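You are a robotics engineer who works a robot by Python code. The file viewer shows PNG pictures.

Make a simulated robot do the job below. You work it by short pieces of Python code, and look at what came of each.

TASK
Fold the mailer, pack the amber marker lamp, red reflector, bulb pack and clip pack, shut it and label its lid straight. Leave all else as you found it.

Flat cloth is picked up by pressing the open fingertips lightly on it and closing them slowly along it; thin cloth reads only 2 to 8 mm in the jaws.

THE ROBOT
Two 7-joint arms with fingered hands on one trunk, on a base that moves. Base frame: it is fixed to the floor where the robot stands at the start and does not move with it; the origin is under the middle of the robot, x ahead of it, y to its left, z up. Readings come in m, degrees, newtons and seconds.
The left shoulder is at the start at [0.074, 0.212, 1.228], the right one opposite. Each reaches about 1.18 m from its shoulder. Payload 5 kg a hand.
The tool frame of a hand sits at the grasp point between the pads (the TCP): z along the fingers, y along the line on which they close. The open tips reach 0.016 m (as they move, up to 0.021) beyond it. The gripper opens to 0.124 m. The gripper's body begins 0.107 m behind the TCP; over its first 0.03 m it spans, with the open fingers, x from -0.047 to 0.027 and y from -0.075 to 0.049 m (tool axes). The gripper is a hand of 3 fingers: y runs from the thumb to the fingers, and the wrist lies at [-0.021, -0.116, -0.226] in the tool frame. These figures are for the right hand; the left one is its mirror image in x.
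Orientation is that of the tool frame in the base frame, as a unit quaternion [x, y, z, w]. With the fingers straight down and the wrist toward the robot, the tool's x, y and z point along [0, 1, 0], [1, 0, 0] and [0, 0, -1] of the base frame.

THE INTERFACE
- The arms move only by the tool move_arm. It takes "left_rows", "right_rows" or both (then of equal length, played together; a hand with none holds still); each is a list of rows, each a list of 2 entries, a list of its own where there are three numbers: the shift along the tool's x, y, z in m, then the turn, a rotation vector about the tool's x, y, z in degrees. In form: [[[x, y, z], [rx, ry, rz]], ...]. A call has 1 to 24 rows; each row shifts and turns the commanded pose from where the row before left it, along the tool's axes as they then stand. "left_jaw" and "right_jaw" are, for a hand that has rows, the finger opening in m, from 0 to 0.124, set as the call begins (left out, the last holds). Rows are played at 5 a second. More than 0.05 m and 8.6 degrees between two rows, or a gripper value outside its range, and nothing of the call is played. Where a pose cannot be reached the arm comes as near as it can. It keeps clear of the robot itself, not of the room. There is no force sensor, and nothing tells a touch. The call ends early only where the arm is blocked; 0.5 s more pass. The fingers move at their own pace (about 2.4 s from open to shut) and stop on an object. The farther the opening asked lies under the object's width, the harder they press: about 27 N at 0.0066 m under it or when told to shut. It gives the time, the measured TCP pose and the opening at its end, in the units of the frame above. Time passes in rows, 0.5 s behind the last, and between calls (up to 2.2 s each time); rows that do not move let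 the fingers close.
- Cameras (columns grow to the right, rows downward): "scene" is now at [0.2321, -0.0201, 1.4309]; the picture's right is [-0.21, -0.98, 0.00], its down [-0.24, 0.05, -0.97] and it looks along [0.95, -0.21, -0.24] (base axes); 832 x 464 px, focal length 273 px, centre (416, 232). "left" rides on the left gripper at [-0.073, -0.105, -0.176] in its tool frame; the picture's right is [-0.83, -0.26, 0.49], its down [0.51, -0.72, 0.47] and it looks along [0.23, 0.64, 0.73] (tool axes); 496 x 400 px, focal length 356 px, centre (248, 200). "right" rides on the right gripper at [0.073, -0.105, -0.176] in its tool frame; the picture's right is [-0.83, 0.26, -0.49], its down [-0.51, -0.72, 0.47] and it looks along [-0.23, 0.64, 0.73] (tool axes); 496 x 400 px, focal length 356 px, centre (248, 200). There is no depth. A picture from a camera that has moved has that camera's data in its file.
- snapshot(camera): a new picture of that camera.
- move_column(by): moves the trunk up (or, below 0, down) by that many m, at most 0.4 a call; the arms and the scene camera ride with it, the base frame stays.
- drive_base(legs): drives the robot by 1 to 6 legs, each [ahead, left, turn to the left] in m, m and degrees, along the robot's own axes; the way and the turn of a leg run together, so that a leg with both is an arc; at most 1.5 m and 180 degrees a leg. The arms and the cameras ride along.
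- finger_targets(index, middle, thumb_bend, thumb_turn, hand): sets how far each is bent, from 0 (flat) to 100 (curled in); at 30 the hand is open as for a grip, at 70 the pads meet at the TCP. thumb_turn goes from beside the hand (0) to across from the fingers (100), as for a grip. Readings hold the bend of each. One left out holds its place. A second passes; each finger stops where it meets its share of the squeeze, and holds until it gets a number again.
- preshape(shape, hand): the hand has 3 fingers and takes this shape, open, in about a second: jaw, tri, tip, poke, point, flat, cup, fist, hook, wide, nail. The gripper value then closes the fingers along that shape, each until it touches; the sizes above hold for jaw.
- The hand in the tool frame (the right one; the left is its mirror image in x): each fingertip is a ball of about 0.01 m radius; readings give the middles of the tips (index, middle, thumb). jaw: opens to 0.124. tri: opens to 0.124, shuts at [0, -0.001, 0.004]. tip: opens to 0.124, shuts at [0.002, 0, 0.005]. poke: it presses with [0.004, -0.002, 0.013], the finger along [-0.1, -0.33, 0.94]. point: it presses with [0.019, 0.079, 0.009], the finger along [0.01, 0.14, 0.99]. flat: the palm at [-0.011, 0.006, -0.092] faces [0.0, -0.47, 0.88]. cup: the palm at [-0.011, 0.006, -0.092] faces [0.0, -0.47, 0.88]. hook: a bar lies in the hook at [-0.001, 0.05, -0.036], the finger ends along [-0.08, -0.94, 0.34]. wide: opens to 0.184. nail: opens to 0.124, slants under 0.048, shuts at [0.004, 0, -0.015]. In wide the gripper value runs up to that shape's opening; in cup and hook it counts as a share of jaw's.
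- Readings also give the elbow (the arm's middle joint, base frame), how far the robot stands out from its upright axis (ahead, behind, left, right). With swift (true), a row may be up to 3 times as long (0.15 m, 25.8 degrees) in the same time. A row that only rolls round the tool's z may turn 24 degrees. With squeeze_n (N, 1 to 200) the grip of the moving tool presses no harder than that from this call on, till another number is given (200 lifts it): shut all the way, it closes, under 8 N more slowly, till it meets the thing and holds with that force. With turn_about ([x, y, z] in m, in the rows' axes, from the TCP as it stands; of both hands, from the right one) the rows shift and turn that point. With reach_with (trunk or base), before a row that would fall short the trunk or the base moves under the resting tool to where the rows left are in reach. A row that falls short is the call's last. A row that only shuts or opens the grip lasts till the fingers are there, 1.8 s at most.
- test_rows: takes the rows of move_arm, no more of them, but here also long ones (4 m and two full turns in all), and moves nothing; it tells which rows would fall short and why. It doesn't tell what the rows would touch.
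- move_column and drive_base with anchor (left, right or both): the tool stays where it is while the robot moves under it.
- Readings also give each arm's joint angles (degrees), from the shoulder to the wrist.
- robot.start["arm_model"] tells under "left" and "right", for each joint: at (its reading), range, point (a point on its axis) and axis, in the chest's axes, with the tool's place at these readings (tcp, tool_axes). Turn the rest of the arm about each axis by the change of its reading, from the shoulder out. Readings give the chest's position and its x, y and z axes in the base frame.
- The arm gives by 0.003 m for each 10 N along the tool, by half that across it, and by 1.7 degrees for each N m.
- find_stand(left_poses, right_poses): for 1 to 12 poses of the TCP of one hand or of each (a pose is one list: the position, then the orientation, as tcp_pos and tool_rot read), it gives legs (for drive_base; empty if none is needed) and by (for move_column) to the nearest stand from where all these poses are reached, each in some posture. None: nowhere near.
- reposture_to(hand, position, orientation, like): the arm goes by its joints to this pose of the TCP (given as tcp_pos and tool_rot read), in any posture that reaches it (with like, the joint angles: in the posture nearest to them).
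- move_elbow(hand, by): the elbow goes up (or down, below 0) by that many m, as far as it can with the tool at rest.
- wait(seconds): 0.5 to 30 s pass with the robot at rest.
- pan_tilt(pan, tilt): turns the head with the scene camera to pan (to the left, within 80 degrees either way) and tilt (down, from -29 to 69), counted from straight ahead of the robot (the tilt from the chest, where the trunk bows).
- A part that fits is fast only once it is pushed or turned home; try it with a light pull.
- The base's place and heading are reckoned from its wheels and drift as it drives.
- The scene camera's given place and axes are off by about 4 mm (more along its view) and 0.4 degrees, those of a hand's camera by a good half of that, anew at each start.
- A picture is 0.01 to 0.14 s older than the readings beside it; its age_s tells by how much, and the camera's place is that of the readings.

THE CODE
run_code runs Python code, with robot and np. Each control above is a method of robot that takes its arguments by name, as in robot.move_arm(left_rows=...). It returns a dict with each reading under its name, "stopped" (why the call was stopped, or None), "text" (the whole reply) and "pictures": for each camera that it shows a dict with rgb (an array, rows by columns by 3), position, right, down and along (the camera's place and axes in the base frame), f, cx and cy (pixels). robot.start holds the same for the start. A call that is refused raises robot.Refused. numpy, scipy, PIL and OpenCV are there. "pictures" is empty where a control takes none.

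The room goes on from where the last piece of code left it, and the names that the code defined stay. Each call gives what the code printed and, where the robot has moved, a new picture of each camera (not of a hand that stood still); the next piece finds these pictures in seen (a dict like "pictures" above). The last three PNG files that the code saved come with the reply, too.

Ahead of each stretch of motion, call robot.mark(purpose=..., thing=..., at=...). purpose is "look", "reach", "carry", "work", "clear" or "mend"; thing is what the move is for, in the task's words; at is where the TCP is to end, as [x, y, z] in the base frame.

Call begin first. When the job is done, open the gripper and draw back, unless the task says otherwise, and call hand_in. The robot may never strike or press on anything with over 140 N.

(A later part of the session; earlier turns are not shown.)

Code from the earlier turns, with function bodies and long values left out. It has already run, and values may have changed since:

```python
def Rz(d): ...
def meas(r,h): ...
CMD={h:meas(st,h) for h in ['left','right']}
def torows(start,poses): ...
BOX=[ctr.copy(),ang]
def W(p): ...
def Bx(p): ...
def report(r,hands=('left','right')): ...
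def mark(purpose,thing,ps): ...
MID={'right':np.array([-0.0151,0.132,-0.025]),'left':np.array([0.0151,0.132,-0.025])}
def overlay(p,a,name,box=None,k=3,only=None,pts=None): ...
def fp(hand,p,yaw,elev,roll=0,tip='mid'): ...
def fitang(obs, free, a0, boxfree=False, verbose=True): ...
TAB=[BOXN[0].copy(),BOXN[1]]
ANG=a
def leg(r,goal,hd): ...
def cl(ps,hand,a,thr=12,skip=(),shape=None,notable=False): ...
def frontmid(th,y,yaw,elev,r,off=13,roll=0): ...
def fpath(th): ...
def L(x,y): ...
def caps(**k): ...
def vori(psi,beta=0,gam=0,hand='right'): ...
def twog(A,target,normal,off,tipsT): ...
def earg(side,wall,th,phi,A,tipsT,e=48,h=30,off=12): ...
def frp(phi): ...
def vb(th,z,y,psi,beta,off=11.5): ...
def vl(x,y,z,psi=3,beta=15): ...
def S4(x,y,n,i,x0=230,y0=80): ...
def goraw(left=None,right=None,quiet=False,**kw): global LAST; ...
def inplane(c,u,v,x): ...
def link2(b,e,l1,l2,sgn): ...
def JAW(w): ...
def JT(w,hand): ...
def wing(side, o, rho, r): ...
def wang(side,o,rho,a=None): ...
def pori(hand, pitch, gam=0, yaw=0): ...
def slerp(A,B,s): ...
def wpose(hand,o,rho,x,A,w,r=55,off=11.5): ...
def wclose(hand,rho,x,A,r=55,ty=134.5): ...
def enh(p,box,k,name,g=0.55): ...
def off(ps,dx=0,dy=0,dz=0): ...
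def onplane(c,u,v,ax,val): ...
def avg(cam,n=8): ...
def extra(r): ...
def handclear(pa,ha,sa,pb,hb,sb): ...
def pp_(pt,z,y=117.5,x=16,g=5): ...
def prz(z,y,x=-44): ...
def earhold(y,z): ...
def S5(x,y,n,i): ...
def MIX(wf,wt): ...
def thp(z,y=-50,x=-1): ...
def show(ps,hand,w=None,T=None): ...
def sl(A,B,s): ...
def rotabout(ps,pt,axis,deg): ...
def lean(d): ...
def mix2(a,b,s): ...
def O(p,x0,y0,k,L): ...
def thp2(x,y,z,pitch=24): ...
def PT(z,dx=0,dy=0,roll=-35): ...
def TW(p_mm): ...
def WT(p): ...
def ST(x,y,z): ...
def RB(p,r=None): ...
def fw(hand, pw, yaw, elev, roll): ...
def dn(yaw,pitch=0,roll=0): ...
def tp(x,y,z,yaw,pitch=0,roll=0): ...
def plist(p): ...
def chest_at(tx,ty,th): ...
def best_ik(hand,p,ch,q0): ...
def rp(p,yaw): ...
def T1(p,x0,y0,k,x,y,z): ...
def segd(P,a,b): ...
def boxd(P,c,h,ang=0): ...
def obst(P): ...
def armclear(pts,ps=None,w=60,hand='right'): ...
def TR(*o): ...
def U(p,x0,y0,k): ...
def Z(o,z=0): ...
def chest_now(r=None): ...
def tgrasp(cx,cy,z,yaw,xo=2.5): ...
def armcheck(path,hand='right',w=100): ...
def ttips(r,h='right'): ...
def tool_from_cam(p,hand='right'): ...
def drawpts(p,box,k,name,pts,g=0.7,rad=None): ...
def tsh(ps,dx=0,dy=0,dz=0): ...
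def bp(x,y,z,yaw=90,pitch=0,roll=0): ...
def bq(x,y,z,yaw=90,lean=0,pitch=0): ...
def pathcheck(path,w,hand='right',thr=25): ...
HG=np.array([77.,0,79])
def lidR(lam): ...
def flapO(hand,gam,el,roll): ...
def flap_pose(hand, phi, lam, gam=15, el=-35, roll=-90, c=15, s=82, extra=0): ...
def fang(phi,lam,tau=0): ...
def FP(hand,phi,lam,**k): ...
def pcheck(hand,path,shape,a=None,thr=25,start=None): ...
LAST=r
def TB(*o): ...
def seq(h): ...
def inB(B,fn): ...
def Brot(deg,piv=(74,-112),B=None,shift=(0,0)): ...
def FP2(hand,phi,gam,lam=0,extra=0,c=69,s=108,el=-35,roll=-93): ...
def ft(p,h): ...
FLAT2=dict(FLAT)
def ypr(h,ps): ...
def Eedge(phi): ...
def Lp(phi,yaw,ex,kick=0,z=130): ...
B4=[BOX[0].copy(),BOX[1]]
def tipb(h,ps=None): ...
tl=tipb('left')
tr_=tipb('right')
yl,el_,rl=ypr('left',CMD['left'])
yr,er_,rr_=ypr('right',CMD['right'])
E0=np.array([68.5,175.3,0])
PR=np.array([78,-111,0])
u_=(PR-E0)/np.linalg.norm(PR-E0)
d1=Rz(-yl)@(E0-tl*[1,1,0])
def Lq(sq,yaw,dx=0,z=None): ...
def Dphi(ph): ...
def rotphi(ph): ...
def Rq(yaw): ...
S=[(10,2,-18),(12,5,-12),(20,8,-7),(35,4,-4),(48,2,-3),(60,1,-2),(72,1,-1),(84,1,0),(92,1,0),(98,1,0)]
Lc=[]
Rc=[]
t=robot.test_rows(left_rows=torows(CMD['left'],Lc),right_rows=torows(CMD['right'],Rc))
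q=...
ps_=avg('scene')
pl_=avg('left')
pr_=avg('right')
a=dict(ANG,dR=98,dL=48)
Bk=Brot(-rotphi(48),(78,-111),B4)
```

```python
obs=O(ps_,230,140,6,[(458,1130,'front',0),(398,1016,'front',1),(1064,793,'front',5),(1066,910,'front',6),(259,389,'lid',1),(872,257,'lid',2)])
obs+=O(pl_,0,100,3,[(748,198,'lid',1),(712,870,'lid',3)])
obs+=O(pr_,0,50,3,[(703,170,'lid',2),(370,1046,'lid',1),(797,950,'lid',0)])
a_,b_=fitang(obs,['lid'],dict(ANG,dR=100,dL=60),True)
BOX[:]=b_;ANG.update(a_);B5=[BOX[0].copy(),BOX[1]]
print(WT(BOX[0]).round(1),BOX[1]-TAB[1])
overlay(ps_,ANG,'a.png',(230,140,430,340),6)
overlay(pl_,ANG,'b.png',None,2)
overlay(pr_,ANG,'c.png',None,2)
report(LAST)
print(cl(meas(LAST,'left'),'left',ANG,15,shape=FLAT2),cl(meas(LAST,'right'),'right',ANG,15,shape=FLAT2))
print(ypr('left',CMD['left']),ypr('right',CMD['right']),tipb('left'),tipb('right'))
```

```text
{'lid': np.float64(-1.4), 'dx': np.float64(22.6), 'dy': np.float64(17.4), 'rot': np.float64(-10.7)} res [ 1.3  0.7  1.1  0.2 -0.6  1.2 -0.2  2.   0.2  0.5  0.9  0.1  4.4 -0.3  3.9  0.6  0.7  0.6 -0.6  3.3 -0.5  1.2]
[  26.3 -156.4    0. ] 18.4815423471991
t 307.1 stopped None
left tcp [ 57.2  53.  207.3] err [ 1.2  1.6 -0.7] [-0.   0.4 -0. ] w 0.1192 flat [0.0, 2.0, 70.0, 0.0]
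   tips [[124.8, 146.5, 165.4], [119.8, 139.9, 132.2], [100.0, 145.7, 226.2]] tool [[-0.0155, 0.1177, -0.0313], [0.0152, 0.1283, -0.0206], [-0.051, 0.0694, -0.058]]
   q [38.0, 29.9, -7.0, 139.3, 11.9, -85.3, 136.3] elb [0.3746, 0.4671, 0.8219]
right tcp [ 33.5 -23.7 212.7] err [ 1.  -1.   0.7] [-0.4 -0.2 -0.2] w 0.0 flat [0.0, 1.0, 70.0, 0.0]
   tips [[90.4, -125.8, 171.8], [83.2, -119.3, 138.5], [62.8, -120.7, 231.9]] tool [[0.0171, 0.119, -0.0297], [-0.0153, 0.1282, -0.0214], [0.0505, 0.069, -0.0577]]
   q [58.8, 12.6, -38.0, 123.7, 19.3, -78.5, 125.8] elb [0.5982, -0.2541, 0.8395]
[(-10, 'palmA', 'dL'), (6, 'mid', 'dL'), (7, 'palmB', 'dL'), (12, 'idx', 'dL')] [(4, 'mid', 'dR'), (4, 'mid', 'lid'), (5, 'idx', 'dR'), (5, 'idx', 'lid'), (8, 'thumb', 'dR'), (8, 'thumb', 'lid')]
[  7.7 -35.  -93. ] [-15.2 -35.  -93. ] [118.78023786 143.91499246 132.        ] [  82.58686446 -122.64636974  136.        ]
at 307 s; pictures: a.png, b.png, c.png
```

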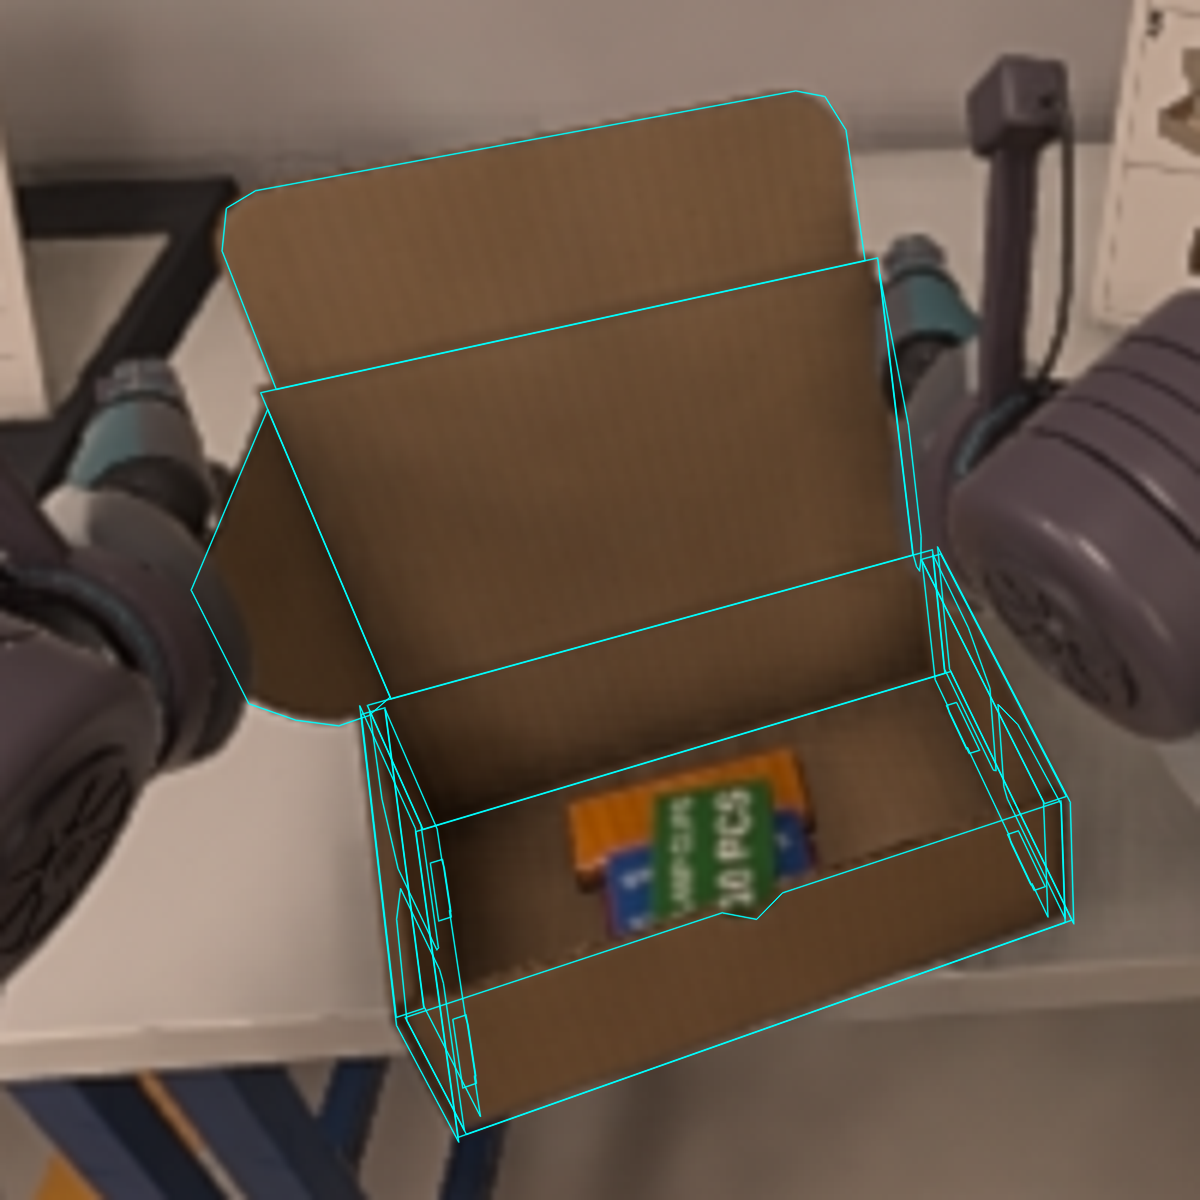

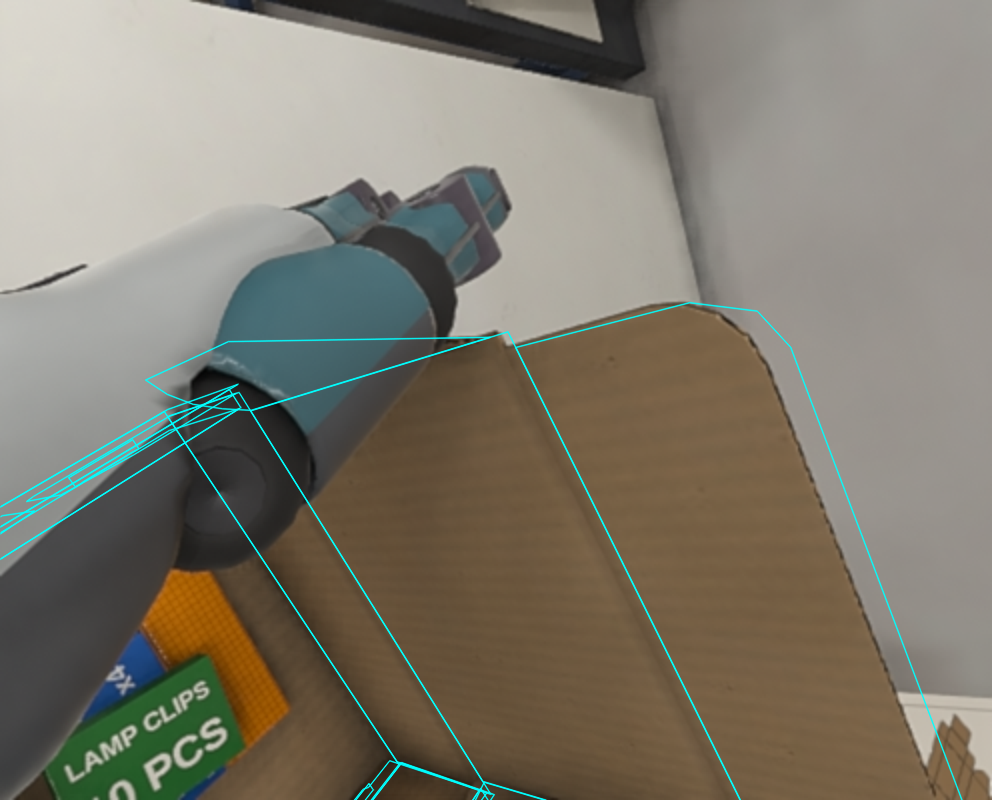

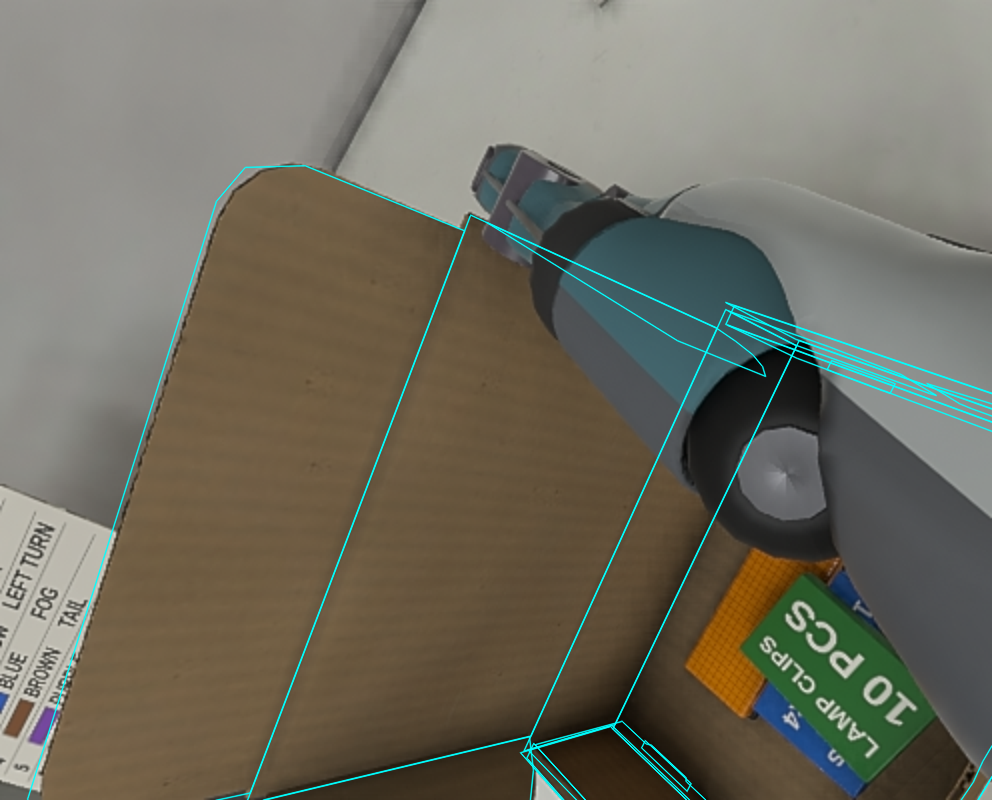

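```python
dS=np.array([-97.5,13,0])
def LC(yaw,pen=2,lam=0,z=132):
    # left hand with the flap corner in its seat and the finger on the lid's edge
    v=Rz(yaw)@np.array([65.5,-16.5,0]);Ey=111.5-pen-v[1];Ex=78.5-np.sqrt(66**2-(Ey-110)**2)
    return LE(np.array([Ex,Ey,0]),yaw,lam,z)
def rot_l(ps,lam):
    c=W(HG/1000);R=Rz(BOX[1])@lidR(lam)@Rz(-BOX[1]);return (c+R@(ps[0]-c),R@ps[1])
def LE(E,yaw,lam=0,z=132): return rot_l(fp('left',E-Rz(yaw)@dS+[0,0,z],yaw,-35,-93),lam)
def RC(yaw,y=-118.5,lam=0): return rot_l(fp('right',[83,y,136],yaw,-35,-93),lam)
def Ed(ph): return np.array([78.5-66*np.sin(np.radians(ph)),110+66*np.cos(np.radians(ph)),0])
def Bs(deg,dy=0,B=None):
    B=B or B5;b=Brot(deg,(78,-111),B);return [b[0]+Rz(B[1])@np.array([0,dy,0])/1000,b[1]]
La2=[inB(Bs(-1.5,-1),lambda:LE(Ed(69),9)),inB(Bs(-2.8,-2),lambda:LE(Ed(78),10.5)),inB(Bs(-3.7,-3),lambda:LE(Ed(84),11.5)),inB(Bs(-4,-4),lambda:LC(12,3))]
Ra2=[inB(Bs(-1.5,-1),lambda:RC(-15.5,-121.5)),inB(Bs(-2.8,-2),lambda:RC(-16,-120.5)),inB(Bs(-3.7,-3),lambda:RC(-16,-119.5)),inB(Bs(-4,-4),lambda:RC(-16))]
B6=Bs(-4,-4)
def Btab(x,y,h): 
    p=TW([x,y,0]);p[2]=B5[0][2];return [p,TAB[1]+h]
B7=Btab(85,-150,1)
def Bmix(a,b,t): return [a[0]*(1-t)+b[0]*t,a[1]*(1-t)+b[1]*t]
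ts=[0.08,0.25,0.5,0.75,0.92,1]
Lb2=[inB(Bmix(B6,B7,t),lambda:LC(12+11*t,3)) for t in ts];Rb2=[inB(Bmix(B6,B7,t),lambda:RC(-16-t)) for t in ts]
lams=[3,9,16,23,30,37,42,45]
Lc2=[inB(B7,lambda:LC(23,3,l_)) for l_ in lams];Rc2=[inB(B7,lambda:RC(-17,-118.5,l_)) for l_ in lams]
print(WT(B6[0]),B6[1]-TAB[1])
t=robot.test_rows(left_rows=torows(CMD['left'],La2+Lb2+Lc2),right_rows=torows(CMD['right'],Ra2+Rb2+Rc2));print(t['text'])
for h,P_ in (('left',La2+Lb2+Lc2),('right',Ra2+Rb2+Rc2)):
    q=np.array(LAST[h+'_joint angles'])
    for p in P_[1::2]:
        q,e,pts=best_ik(h,p,chest_now(),q);print(h,q.round(),round(e,4),'elb',WT(pts[3]).round(),'wr',WT(pts[5]).round())
    print(np.abs(np.array(torows(CMD[h],P_))).max(0))
for pL,pR,l_ in zip(Lc2,Rc2,lams):
    print(l_,inB(B7,lambda:(cl(pL,'left',fang(97,l_),12,skip=('dL',),shape=FLAT2),cl(pR,'right',fang(97,l_),12,skip=('dR',),shape=FLAT2),handclear(pL,'left',FLAT2,pR,'right',FLAT2)[0])))
print([(j['range']) for j in robot.start['arm_model']['left']['joints']] if 'joints' in robot.start['arm_model']['left'] else robot.start['arm_model']['left'])
```

```text
[  33.45246688 -152.81065491    0.        ] 14.481542347199099
every row is in reach
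left fingertips at the last pose, as now bent (base frame): [[0.938, 0.375, 0.986], [0.959, 0.375, 0.958], [0.88, 0.356, 1.011]]
right fingertips at the last pose, as now bent (base frame): [[0.966, 0.13, 0.973], [0.983, 0.139, 0.946], [0.904, 0.121, 0.997]]
left [ 40.  28. -10. 138.  10. -86. 137.] 0.0 elb [-402.  151.    1.] wr [-157.  -61.  304.]
left [ 42.  27. -11. 137.   8. -86. 137.] 0.0 elb [-391.  140.   -1.] wr [-150.  -74.  304.]
left [ 43.  27. -12. 134.   9. -85. 136.] 0.0 elb [-378.  136.    2.] wr [-130.  -74.  304.]
left [ 47.  26. -13. 129.  10. -83. 135.] 0.0 elb [-353.  129.   10.] wr [-91. -75. 304.]
left [ 49.  26. -13. 126.  11. -81. 134.] 0.0 elb [-341.  124.   14.] wr [-72. -76. 304.]
left [ 42.  26. -13. 129.   4. -70. 135.] 0.0 elb [-389.  129.   -5.] wr [-105.  -76.  265.]
left [ 31.  23. -11. 130. -10. -50. 137.] 0.0 elb [-470.  115.  -32.] wr [-142.  -77.  195.]
left [ 22.  14.  -7. 126. -23. -26. 138.] 0.0 elb [-546.   53.  -58.] wr [-161.  -77.  118.]
left [ 19.   6.  -2. 123. -28. -10. 137.] 0.0 elb [-577.   -6.  -67.] wr [-163.  -77.   73.]
[[0.00920138 0.0065415  0.01613231]
 [1.90387771 4.9685348  4.54850652]]
right [ 58.  11. -39. 123.  15. -80. 128.] 0.0 elb [-319. -569.   13.] wr [-119. -305.  308.]
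right [ 58.  10. -39. 123.  13. -80. 129.] 0.0 elb [-318. -564.   12.] wr [-120. -300.  308.]
right [ 59.   9. -40. 122.   9. -81. 131.] 0.0 elb [-315. -552.   12.] wr [-116. -288.  308.]
right [ 59.   6. -40. 119.   1. -84. 135.] 0.0 elb [-307. -528.   14.] wr [-105. -265.  308.]
right [ 60.   4. -41. 117.  -2. -85. 137.] 0.0 elb [-303. -515.   16.] wr [ -98. -252.  308.]
right [ 55.   7. -44. 120. -11. -75. 140.] 0.0 elb [-339. -537.   -5.] wr [-131. -253.  264.]
right [ 48.  11. -48. 121. -27. -58. 147.] 0.0 elb [-400. -561.  -31.] wr [-167. -254.  187.]
right [ 40.  12. -48. 116. -51. -41. 161.] 0.0 elb [-459. -565.  -49.] wr [-183. -254.  104.]
right [ 32.   6. -41. 112. -72. -27. 172.] 0.0 elb [-518. -517.  -67.] wr [-183. -254.   56.]
[[0.0133602  0.00901045 0.00897682]
 [2.96158194 4.59862443 5.05314641]]
3 ([(-7, 'thumb', 'lid'), (-6, 'thumb', 'tuck'), (-2, 'mid', 'lid'), (-1, 'idx', 'lid')], [(-2, 'mid', 'lid'), (-1, 'idx', 'lid'), (3, 'thumb', 'lid'), (5, 'thumb', 'tuck')], (62, 'wrist', 'wrist'))
9 ([(-7, 'thumb', 'lid'), (-6, 'thumb', 'tuck'), (-2, 'mid', 'lid'), (-1, 'idx', 'lid')], [(-2, 'mid', 'lid'), (-1, 'idx', 'lid'), (3, 'thumb', 'lid'), (5, 'thumb', 'tuck')], (62, 'wrist', 'wrist'))
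16 ([(-7, 'thumb', 'lid'), (-6, 'thumb', 'tuck'), (-2, 'mid', 'lid'), (-1, 'idx', 'lid')], [(-2, 'mid', 'lid'), (-1, 'idx', 'lid'), (3, 'thumb', 'lid'), (5, 'thumb', 'tuck')], (62, 'wrist', 'wrist'))
23 ([(-7, 'thumb', 'lid'), (-6, 'thumb', 'tuck'), (-2, 'mid', 'lid'), (-1, 'idx', 'lid')], [(-2, 'mid', 'lid'), (-1, 'idx', 'lid'), (3, 'thumb', 'lid'), (5, 'thumb', 'tuck')], (62, 'wrist', 'wrist'))
30 ([(-7, 'thumb', 'lid'), (-6, 'thumb', 'tuck'), (-2, 'mid', 'lid'), (-1, 'idx', 'lid')], [(-2, 'mid', 'lid'), (-1, 'idx', 'lid'), (3, 'thumb', 'lid'), (5, 'thumb', 'tuck')], (62, 'wrist', 'wrist'))
37 ([(-7, 'thumb', 'lid'), (-6, 'thumb', 'tuck'), (-2, 'mid', 'lid'), (-1, 'idx', 'lid')], [(-2, 'mid', 'lid'), (-1, 'idx', 'lid'), (3, 'thumb', 'lid'), (5, 'thumb', 'tuck')], (62, 'wrist', 'wrist'))
42 ([(-7, 'thumb', 'lid'), (-6, 'thumb', 'tuck'), (-2, 'mid', 'lid'), (-1, 'idx', 'lid')], [(-2, 'mid', 'lid'), (-1, 'idx', 'lid'), (3, 'thumb', 'lid'), (5, 'thumb', 'tuck'), (11, 'palmA', 'front')], (62, 'wrist', 'wrist'))
45 ([(-7, 'thumb', 'lid'), (-6, 'thumb', 'tuck'), (-2, 'mid', 'lid'), (-1, 'idx', 'lid')], [(-2, 'mid', 'lid'), (-1, 'idx', 'lid'), (3, 'palmA', 'front'), (3, 'thumb', 'lid'), (5, 'palmA', 'sR'), (5, 'thumb', 'tuck')], (62, 'wrist', 'wrist'))
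{'at': [70.29, -0.11, -43.35, 110.02, 3.81, -113.86, 44.79], 'range': [[-66.0, 170.0], [-23.0, 147.0], [-147.0, 147.0], [2.0, 144.0], [-164.0, 164.0], [-115.0, 115.0], [-172.0, 172.0]], 'point': [[0.02, 0.1279, 0.0], [0.02, 0.2117, 0.0], [0.1551, 0.2115, -0.0484], [0.4791, 0.1862, -0.1368], [0.5007, 0.0866, -0.0325], [0.4728, -0.1069, 0.1955], [0.5227, -0.1068, 0.1723]], 'axis': [[0.0, -1.0, 0.0], [0.3373, 0.0, 0.9414], [-0.9414, 0.0019, 0.3373], [-0.2328, -0.7272, -0.6458], [0.093, 0.6443, -0.7591], [-0.2966, -0.7098, -0.6389], [-0.9069, -0.0003, 0.4214]], 'slides': [False, False, False, False, False, False, False], 'tcp': [0.6811, -0.1281, 0.051], 'tool_axes': [[-0.0004, 1.0, 0.0], [0.8823, 0.0003, 0.4706], [0.4706, 0.0001, -0.8823]]}
at 307 s; pictures: scene
```

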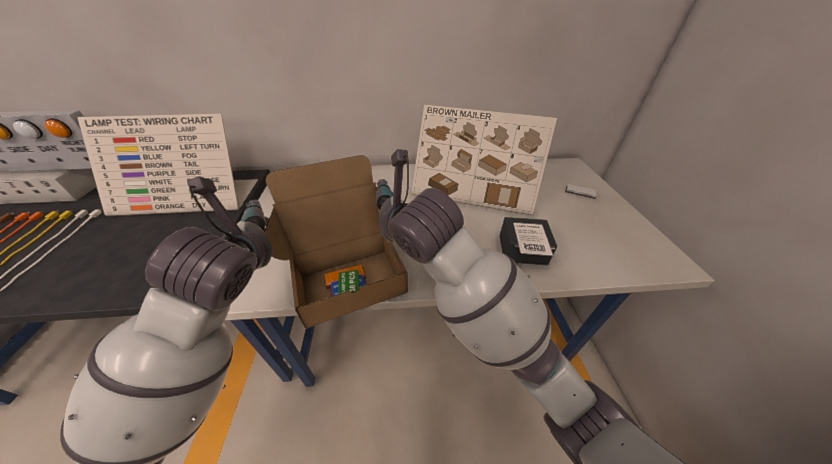

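```python
mark('work','mailer dust flaps',La2[-1])
r=goraw(left=La2,right=Ra2,quiet=True)
BOX[:]=B6;ANG.update(dL=88,dR=100)
report(r)
ps_=avg('scene');pl_=avg('left');pr_=avg('right')
overlay(ps_,ANG,'a.png',(230,140,430,340),6)
overlay(pl_,ANG,'b.png',None,2)
overlay(pr_,ANG,'c.png',None,2)
```

```text
t 308.7 stopped None
left tcp [ 56.4  24.2 205.6] err [ 1.4  2.7 -2.4] [-0.2 -0.2  0.4] w 0.1192 flat [0.0, 0.0, 32.0, 0.0]
   tips [[116.5, 123.0, 164.4], [112.3, 120.4, 130.1], [90.8, 122.0, 225.4]] tool [[-0.0155, 0.1177, -0.0313], [0.0154, 0.1314, -0.0238], [-0.0515, 0.07, -0.0598]]
   q [41.2, 27.1, -11.4, 136.9, 7.5, -86.1, 137.0] elb [0.4024, 0.4453, 0.8194]
right tcp [ 35.3 -18.5 211.2] err [ 1.  -0.6 -0.8] [-0.5 -0.4 -0. ] w 0.0 flat [0.0, 0.0, 70.0, 0.0]
   tips [[88.2, -128.2, 169.7], [83.5, -119.2, 135.8], [63.3, -115.9, 230.3]] tool [[0.017, 0.1224, -0.036], [-0.015, 0.1317, -0.0242], [0.0505, 0.069, -0.0577]]
   q [61.1, 13.0, -42.2, 123.2, 14.2, -80.0, 133.3] elb [0.614, -0.254, 0.8475]
at 309 s; pictures: scene, right, left, a.png, b.png, c.png
```

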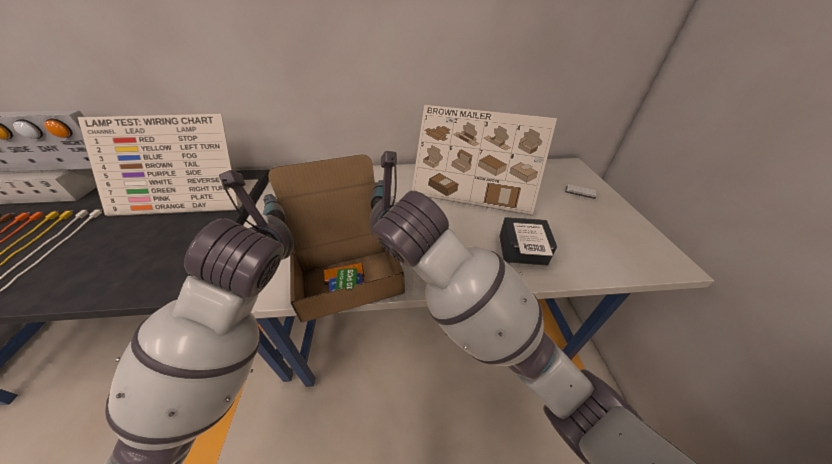

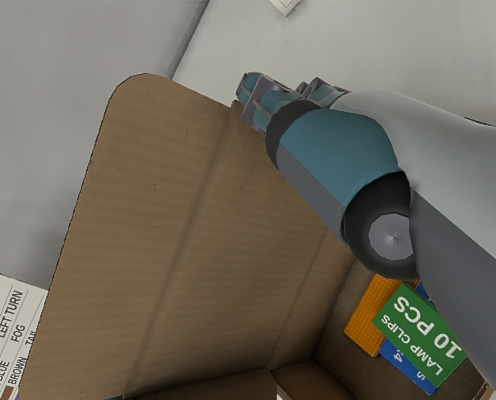

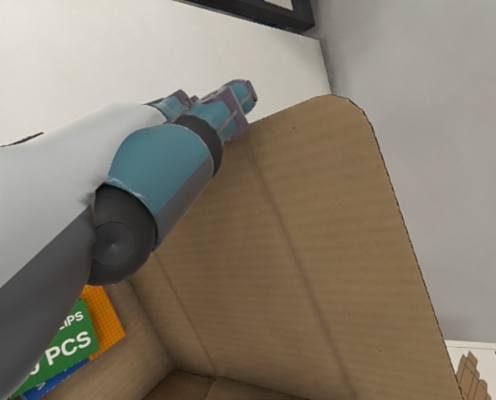

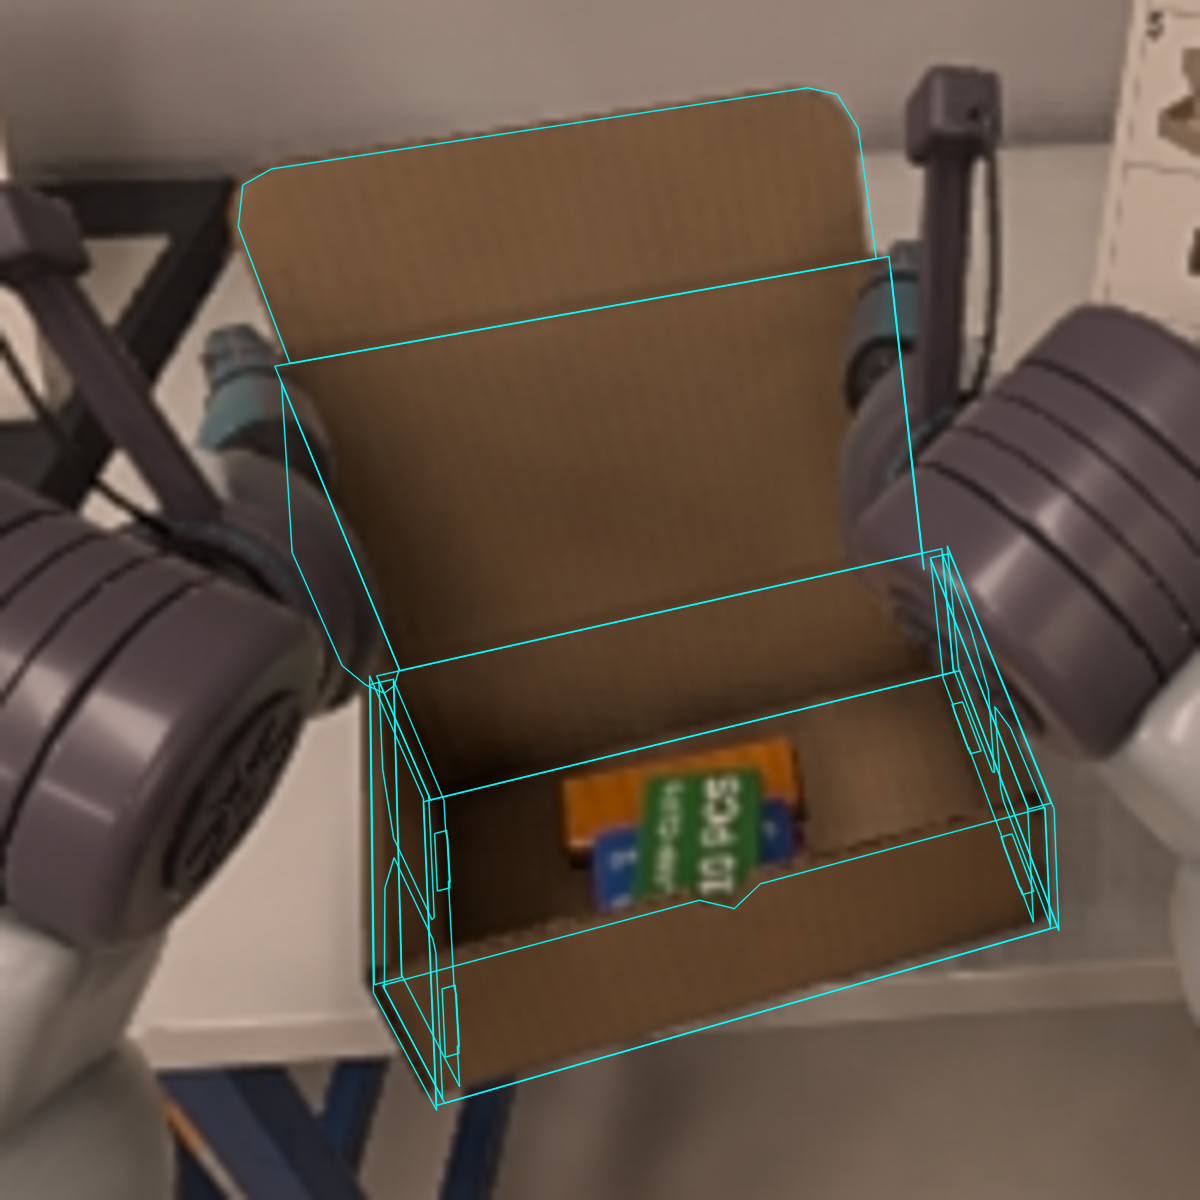

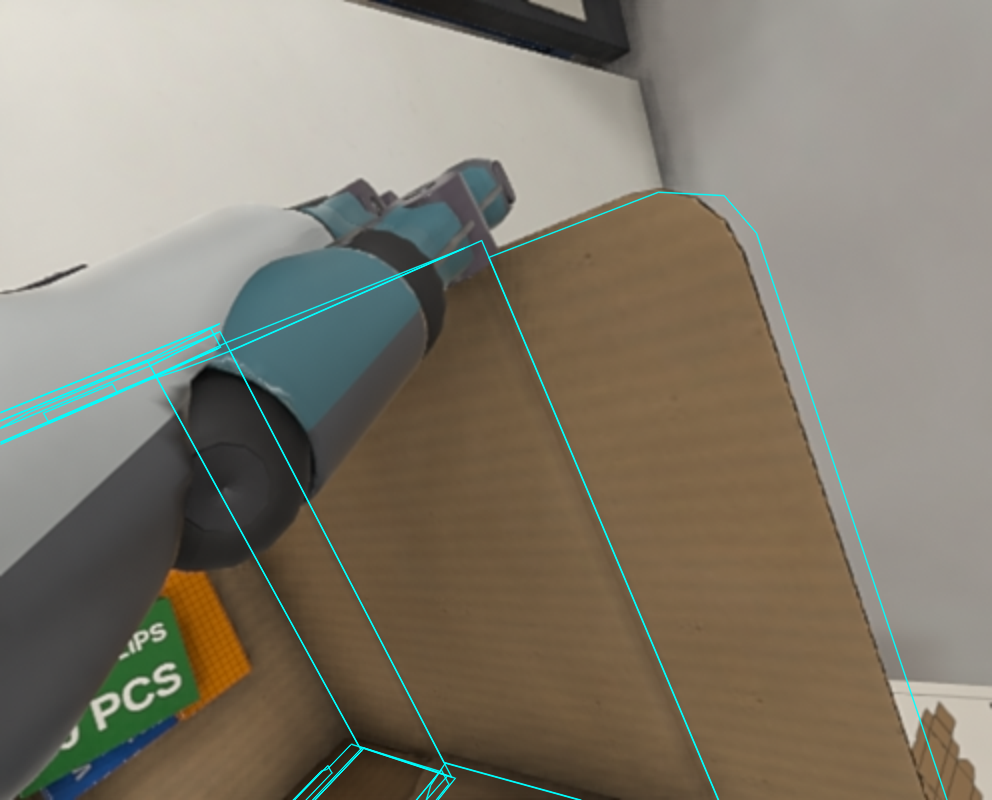

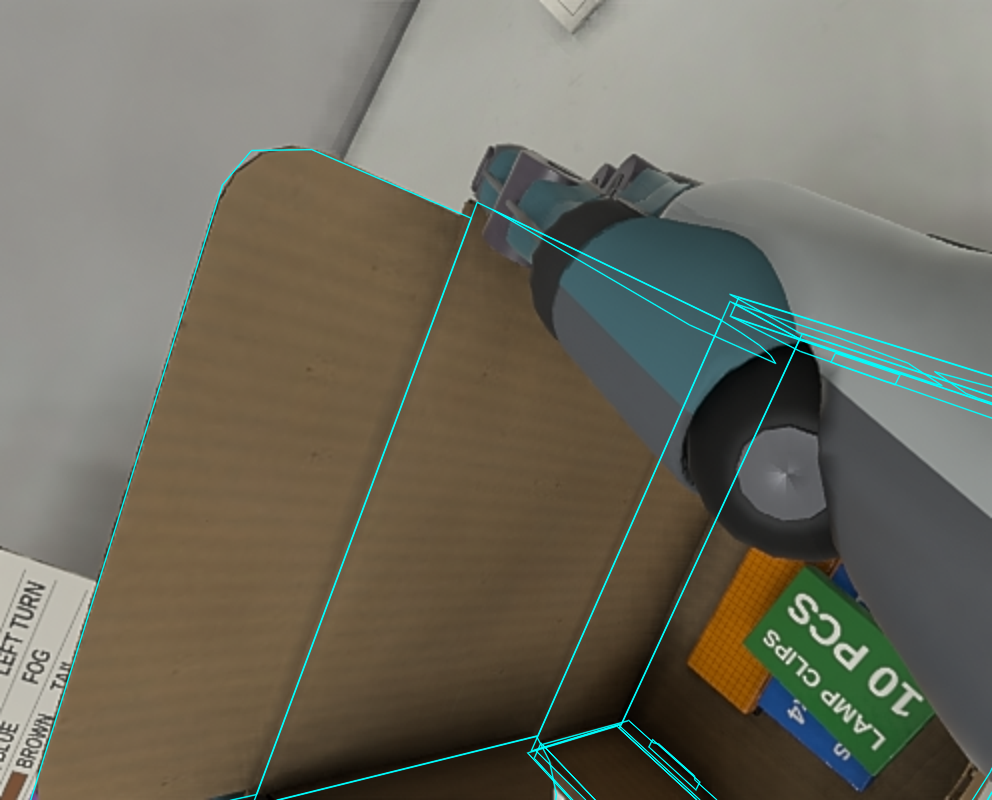

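```python
lb=[0,0.5,1.5,3,5,8]
Lb2=[inB(Bmix(B6,B7,t),lambda:LC(12+11*t,2.5,l_)) for t,l_ in zip(ts,lb)];Rb2=[inB(Bmix(B6,B7,t),lambda:RC(-16-t,-118.5,l_)) for t,l_ in zip(ts,lb)]
mark('work','mailer lid',Lb2[-1])
r=goraw(left=Lb2,right=Rb2,quiet=True)
BOX[:]=B7;ANG.update(dL=97,dR=100,lid=8)
report(r)
ps_=avg('scene');pl_=avg('left');pr_=avg('right')
overlay(ps_,ANG,'a.png',(230,130,430,330),6)
overlay(pl_,ANG,'b.png',None,2)
overlay(pr_,ANG,'c.png',None,2)
```

```text
t 310.7 stopped None
left tcp [ 55.2  21.9 205.5] err [ 0.9  3.  -0.6] [-0.2  0.2  0.4] w 0.0 flat [0.0, 0.0, 32.0, 0.0]
   tips [[102.6, 131.1, 170.8], [103.1, 123.0, 139.0], [69.5, 121.3, 227.2]] tool [[-0.0165, 0.119, -0.0306], [0.0136, 0.1278, -0.0207], [-0.0509, 0.0689, -0.0567]]
   q [42.5, 26.0, -12.8, 128.9, 4.4, -71.5, 134.5] elb [0.4125, 0.4395, 0.8162]
right tcp [ 18.2 -19.2 204.3] err [ 0.3 -2.2 -0.7] [-0.4 -0.4 -0.4] w 0.0 flat [0.0, 0.0, 70.0, 0.0]
   tips [[75.8, -123.7, 170.8], [75.5, -122.2, 136.6], [41.7, -116.9, 227.4]] tool [[0.0158, 0.119, -0.031], [-0.015, 0.1328, -0.025], [0.0505, 0.069, -0.0577]]
   q [57.8, 9.0, -45.7, 120.3, -8.7, -77.2, 142.0] elb [0.5882, -0.2231, 0.8257]
at 311 s; pictures: scene, right, left, a.png, b.png, c.png
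```

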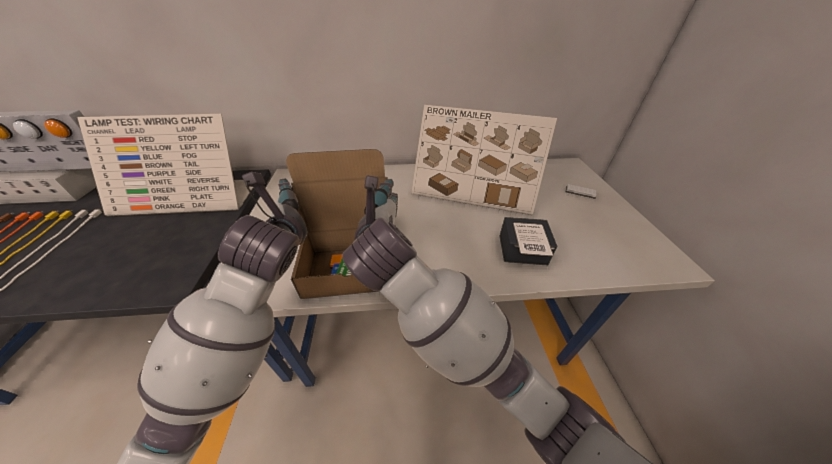

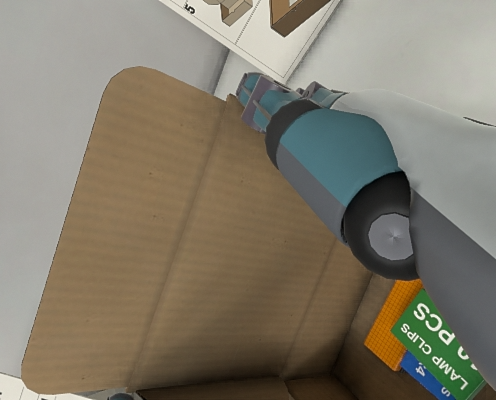

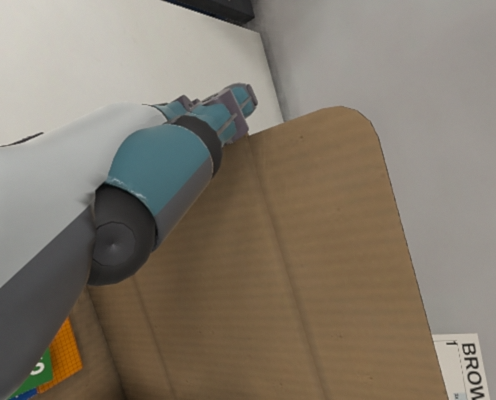

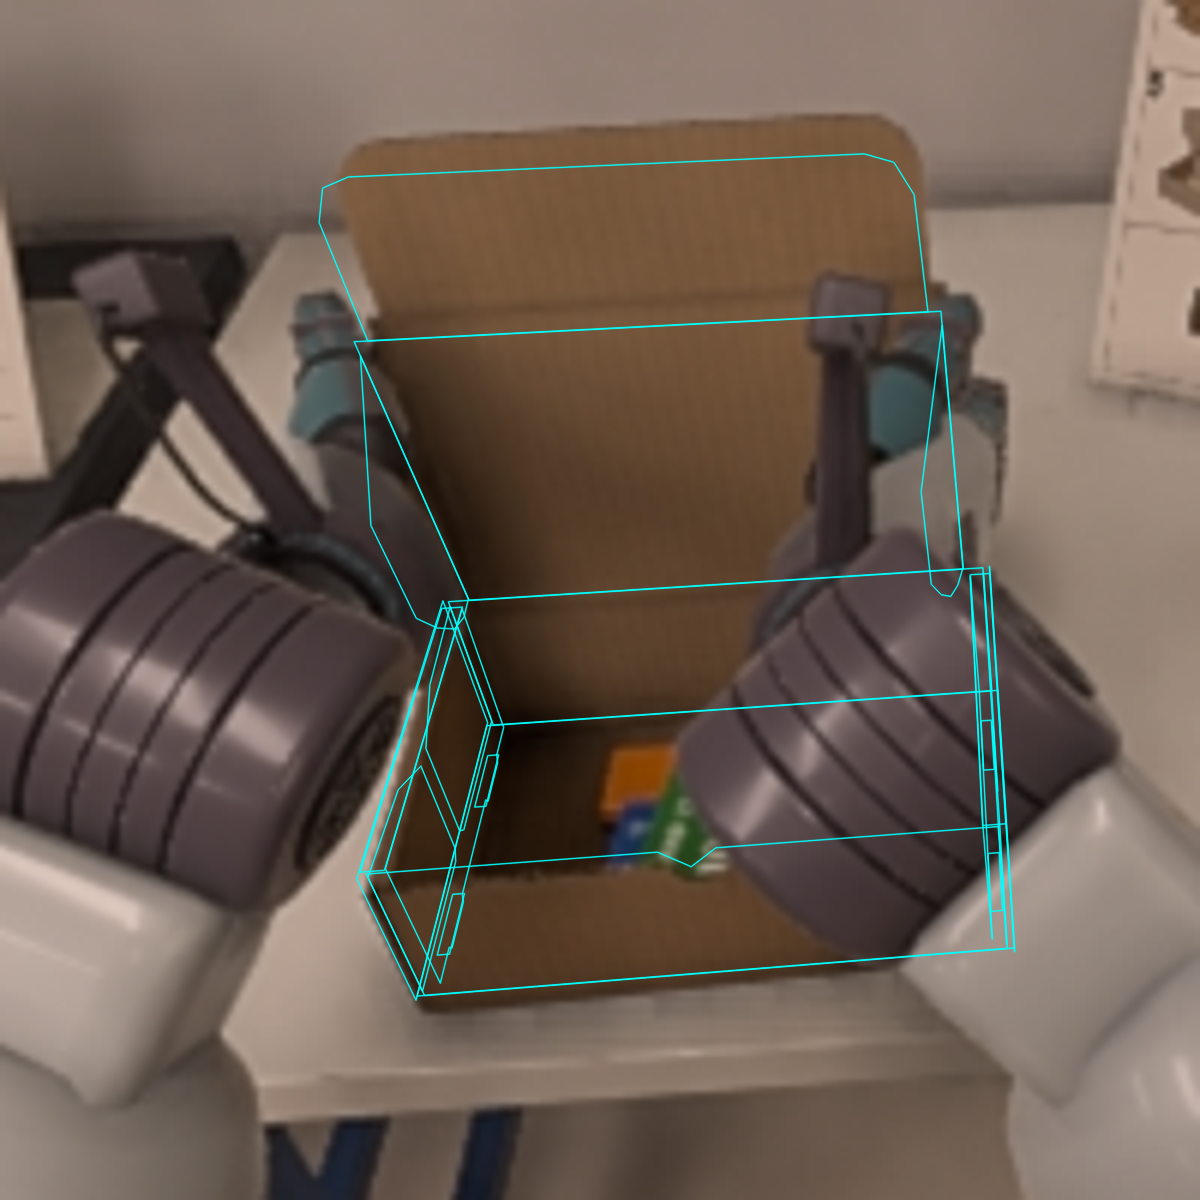

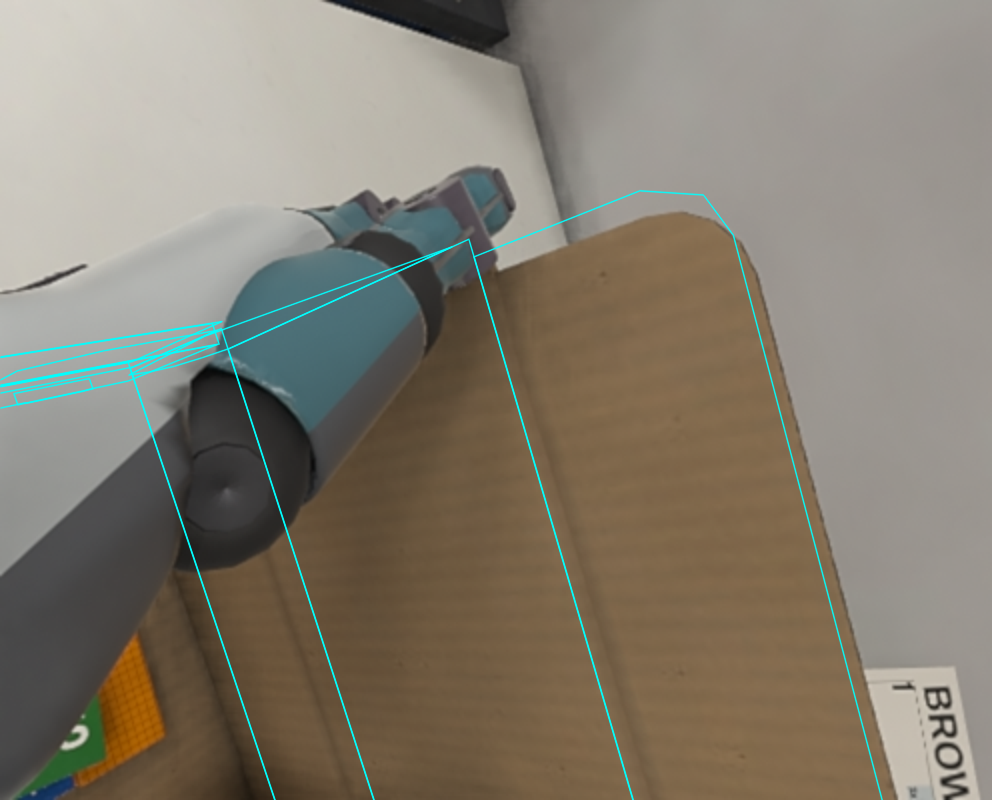

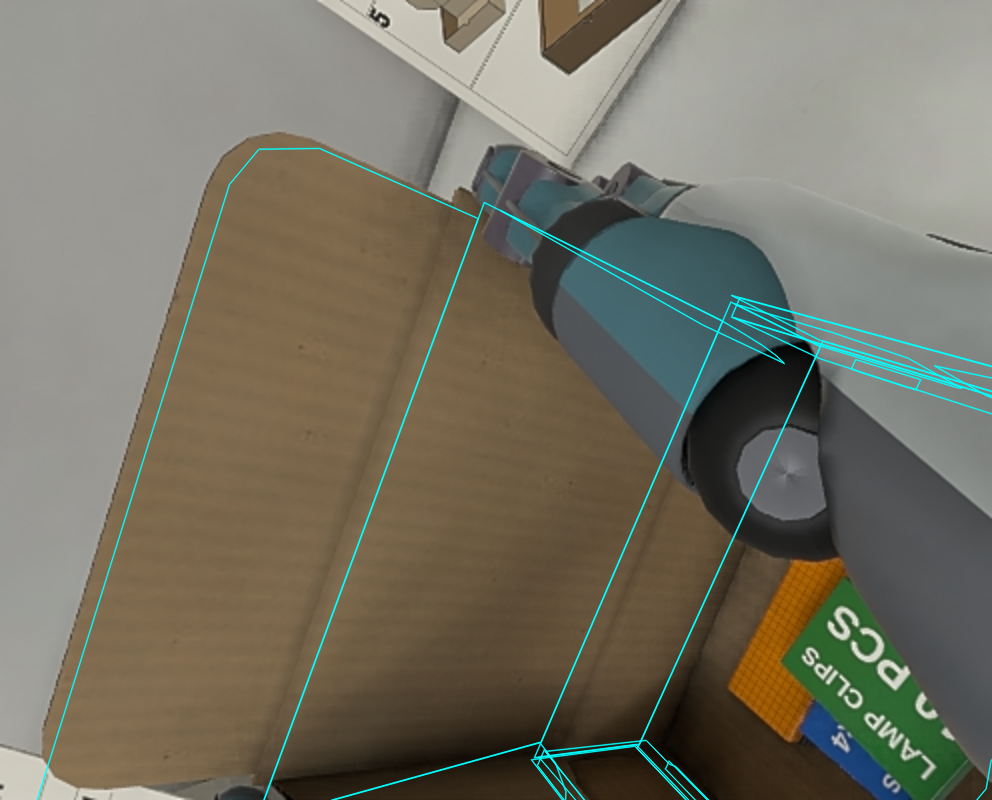

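```python
enh(ps_,(250,130,420,310),7,'a.png',0.5)
enh(pl_,(0,50,496,400),3,'b.png',0.5)
enh(pr_,(0,50,496,400),3,'c.png',0.5)
```

```text
at 311 s; pictures: a.png, b.png, c.png
```

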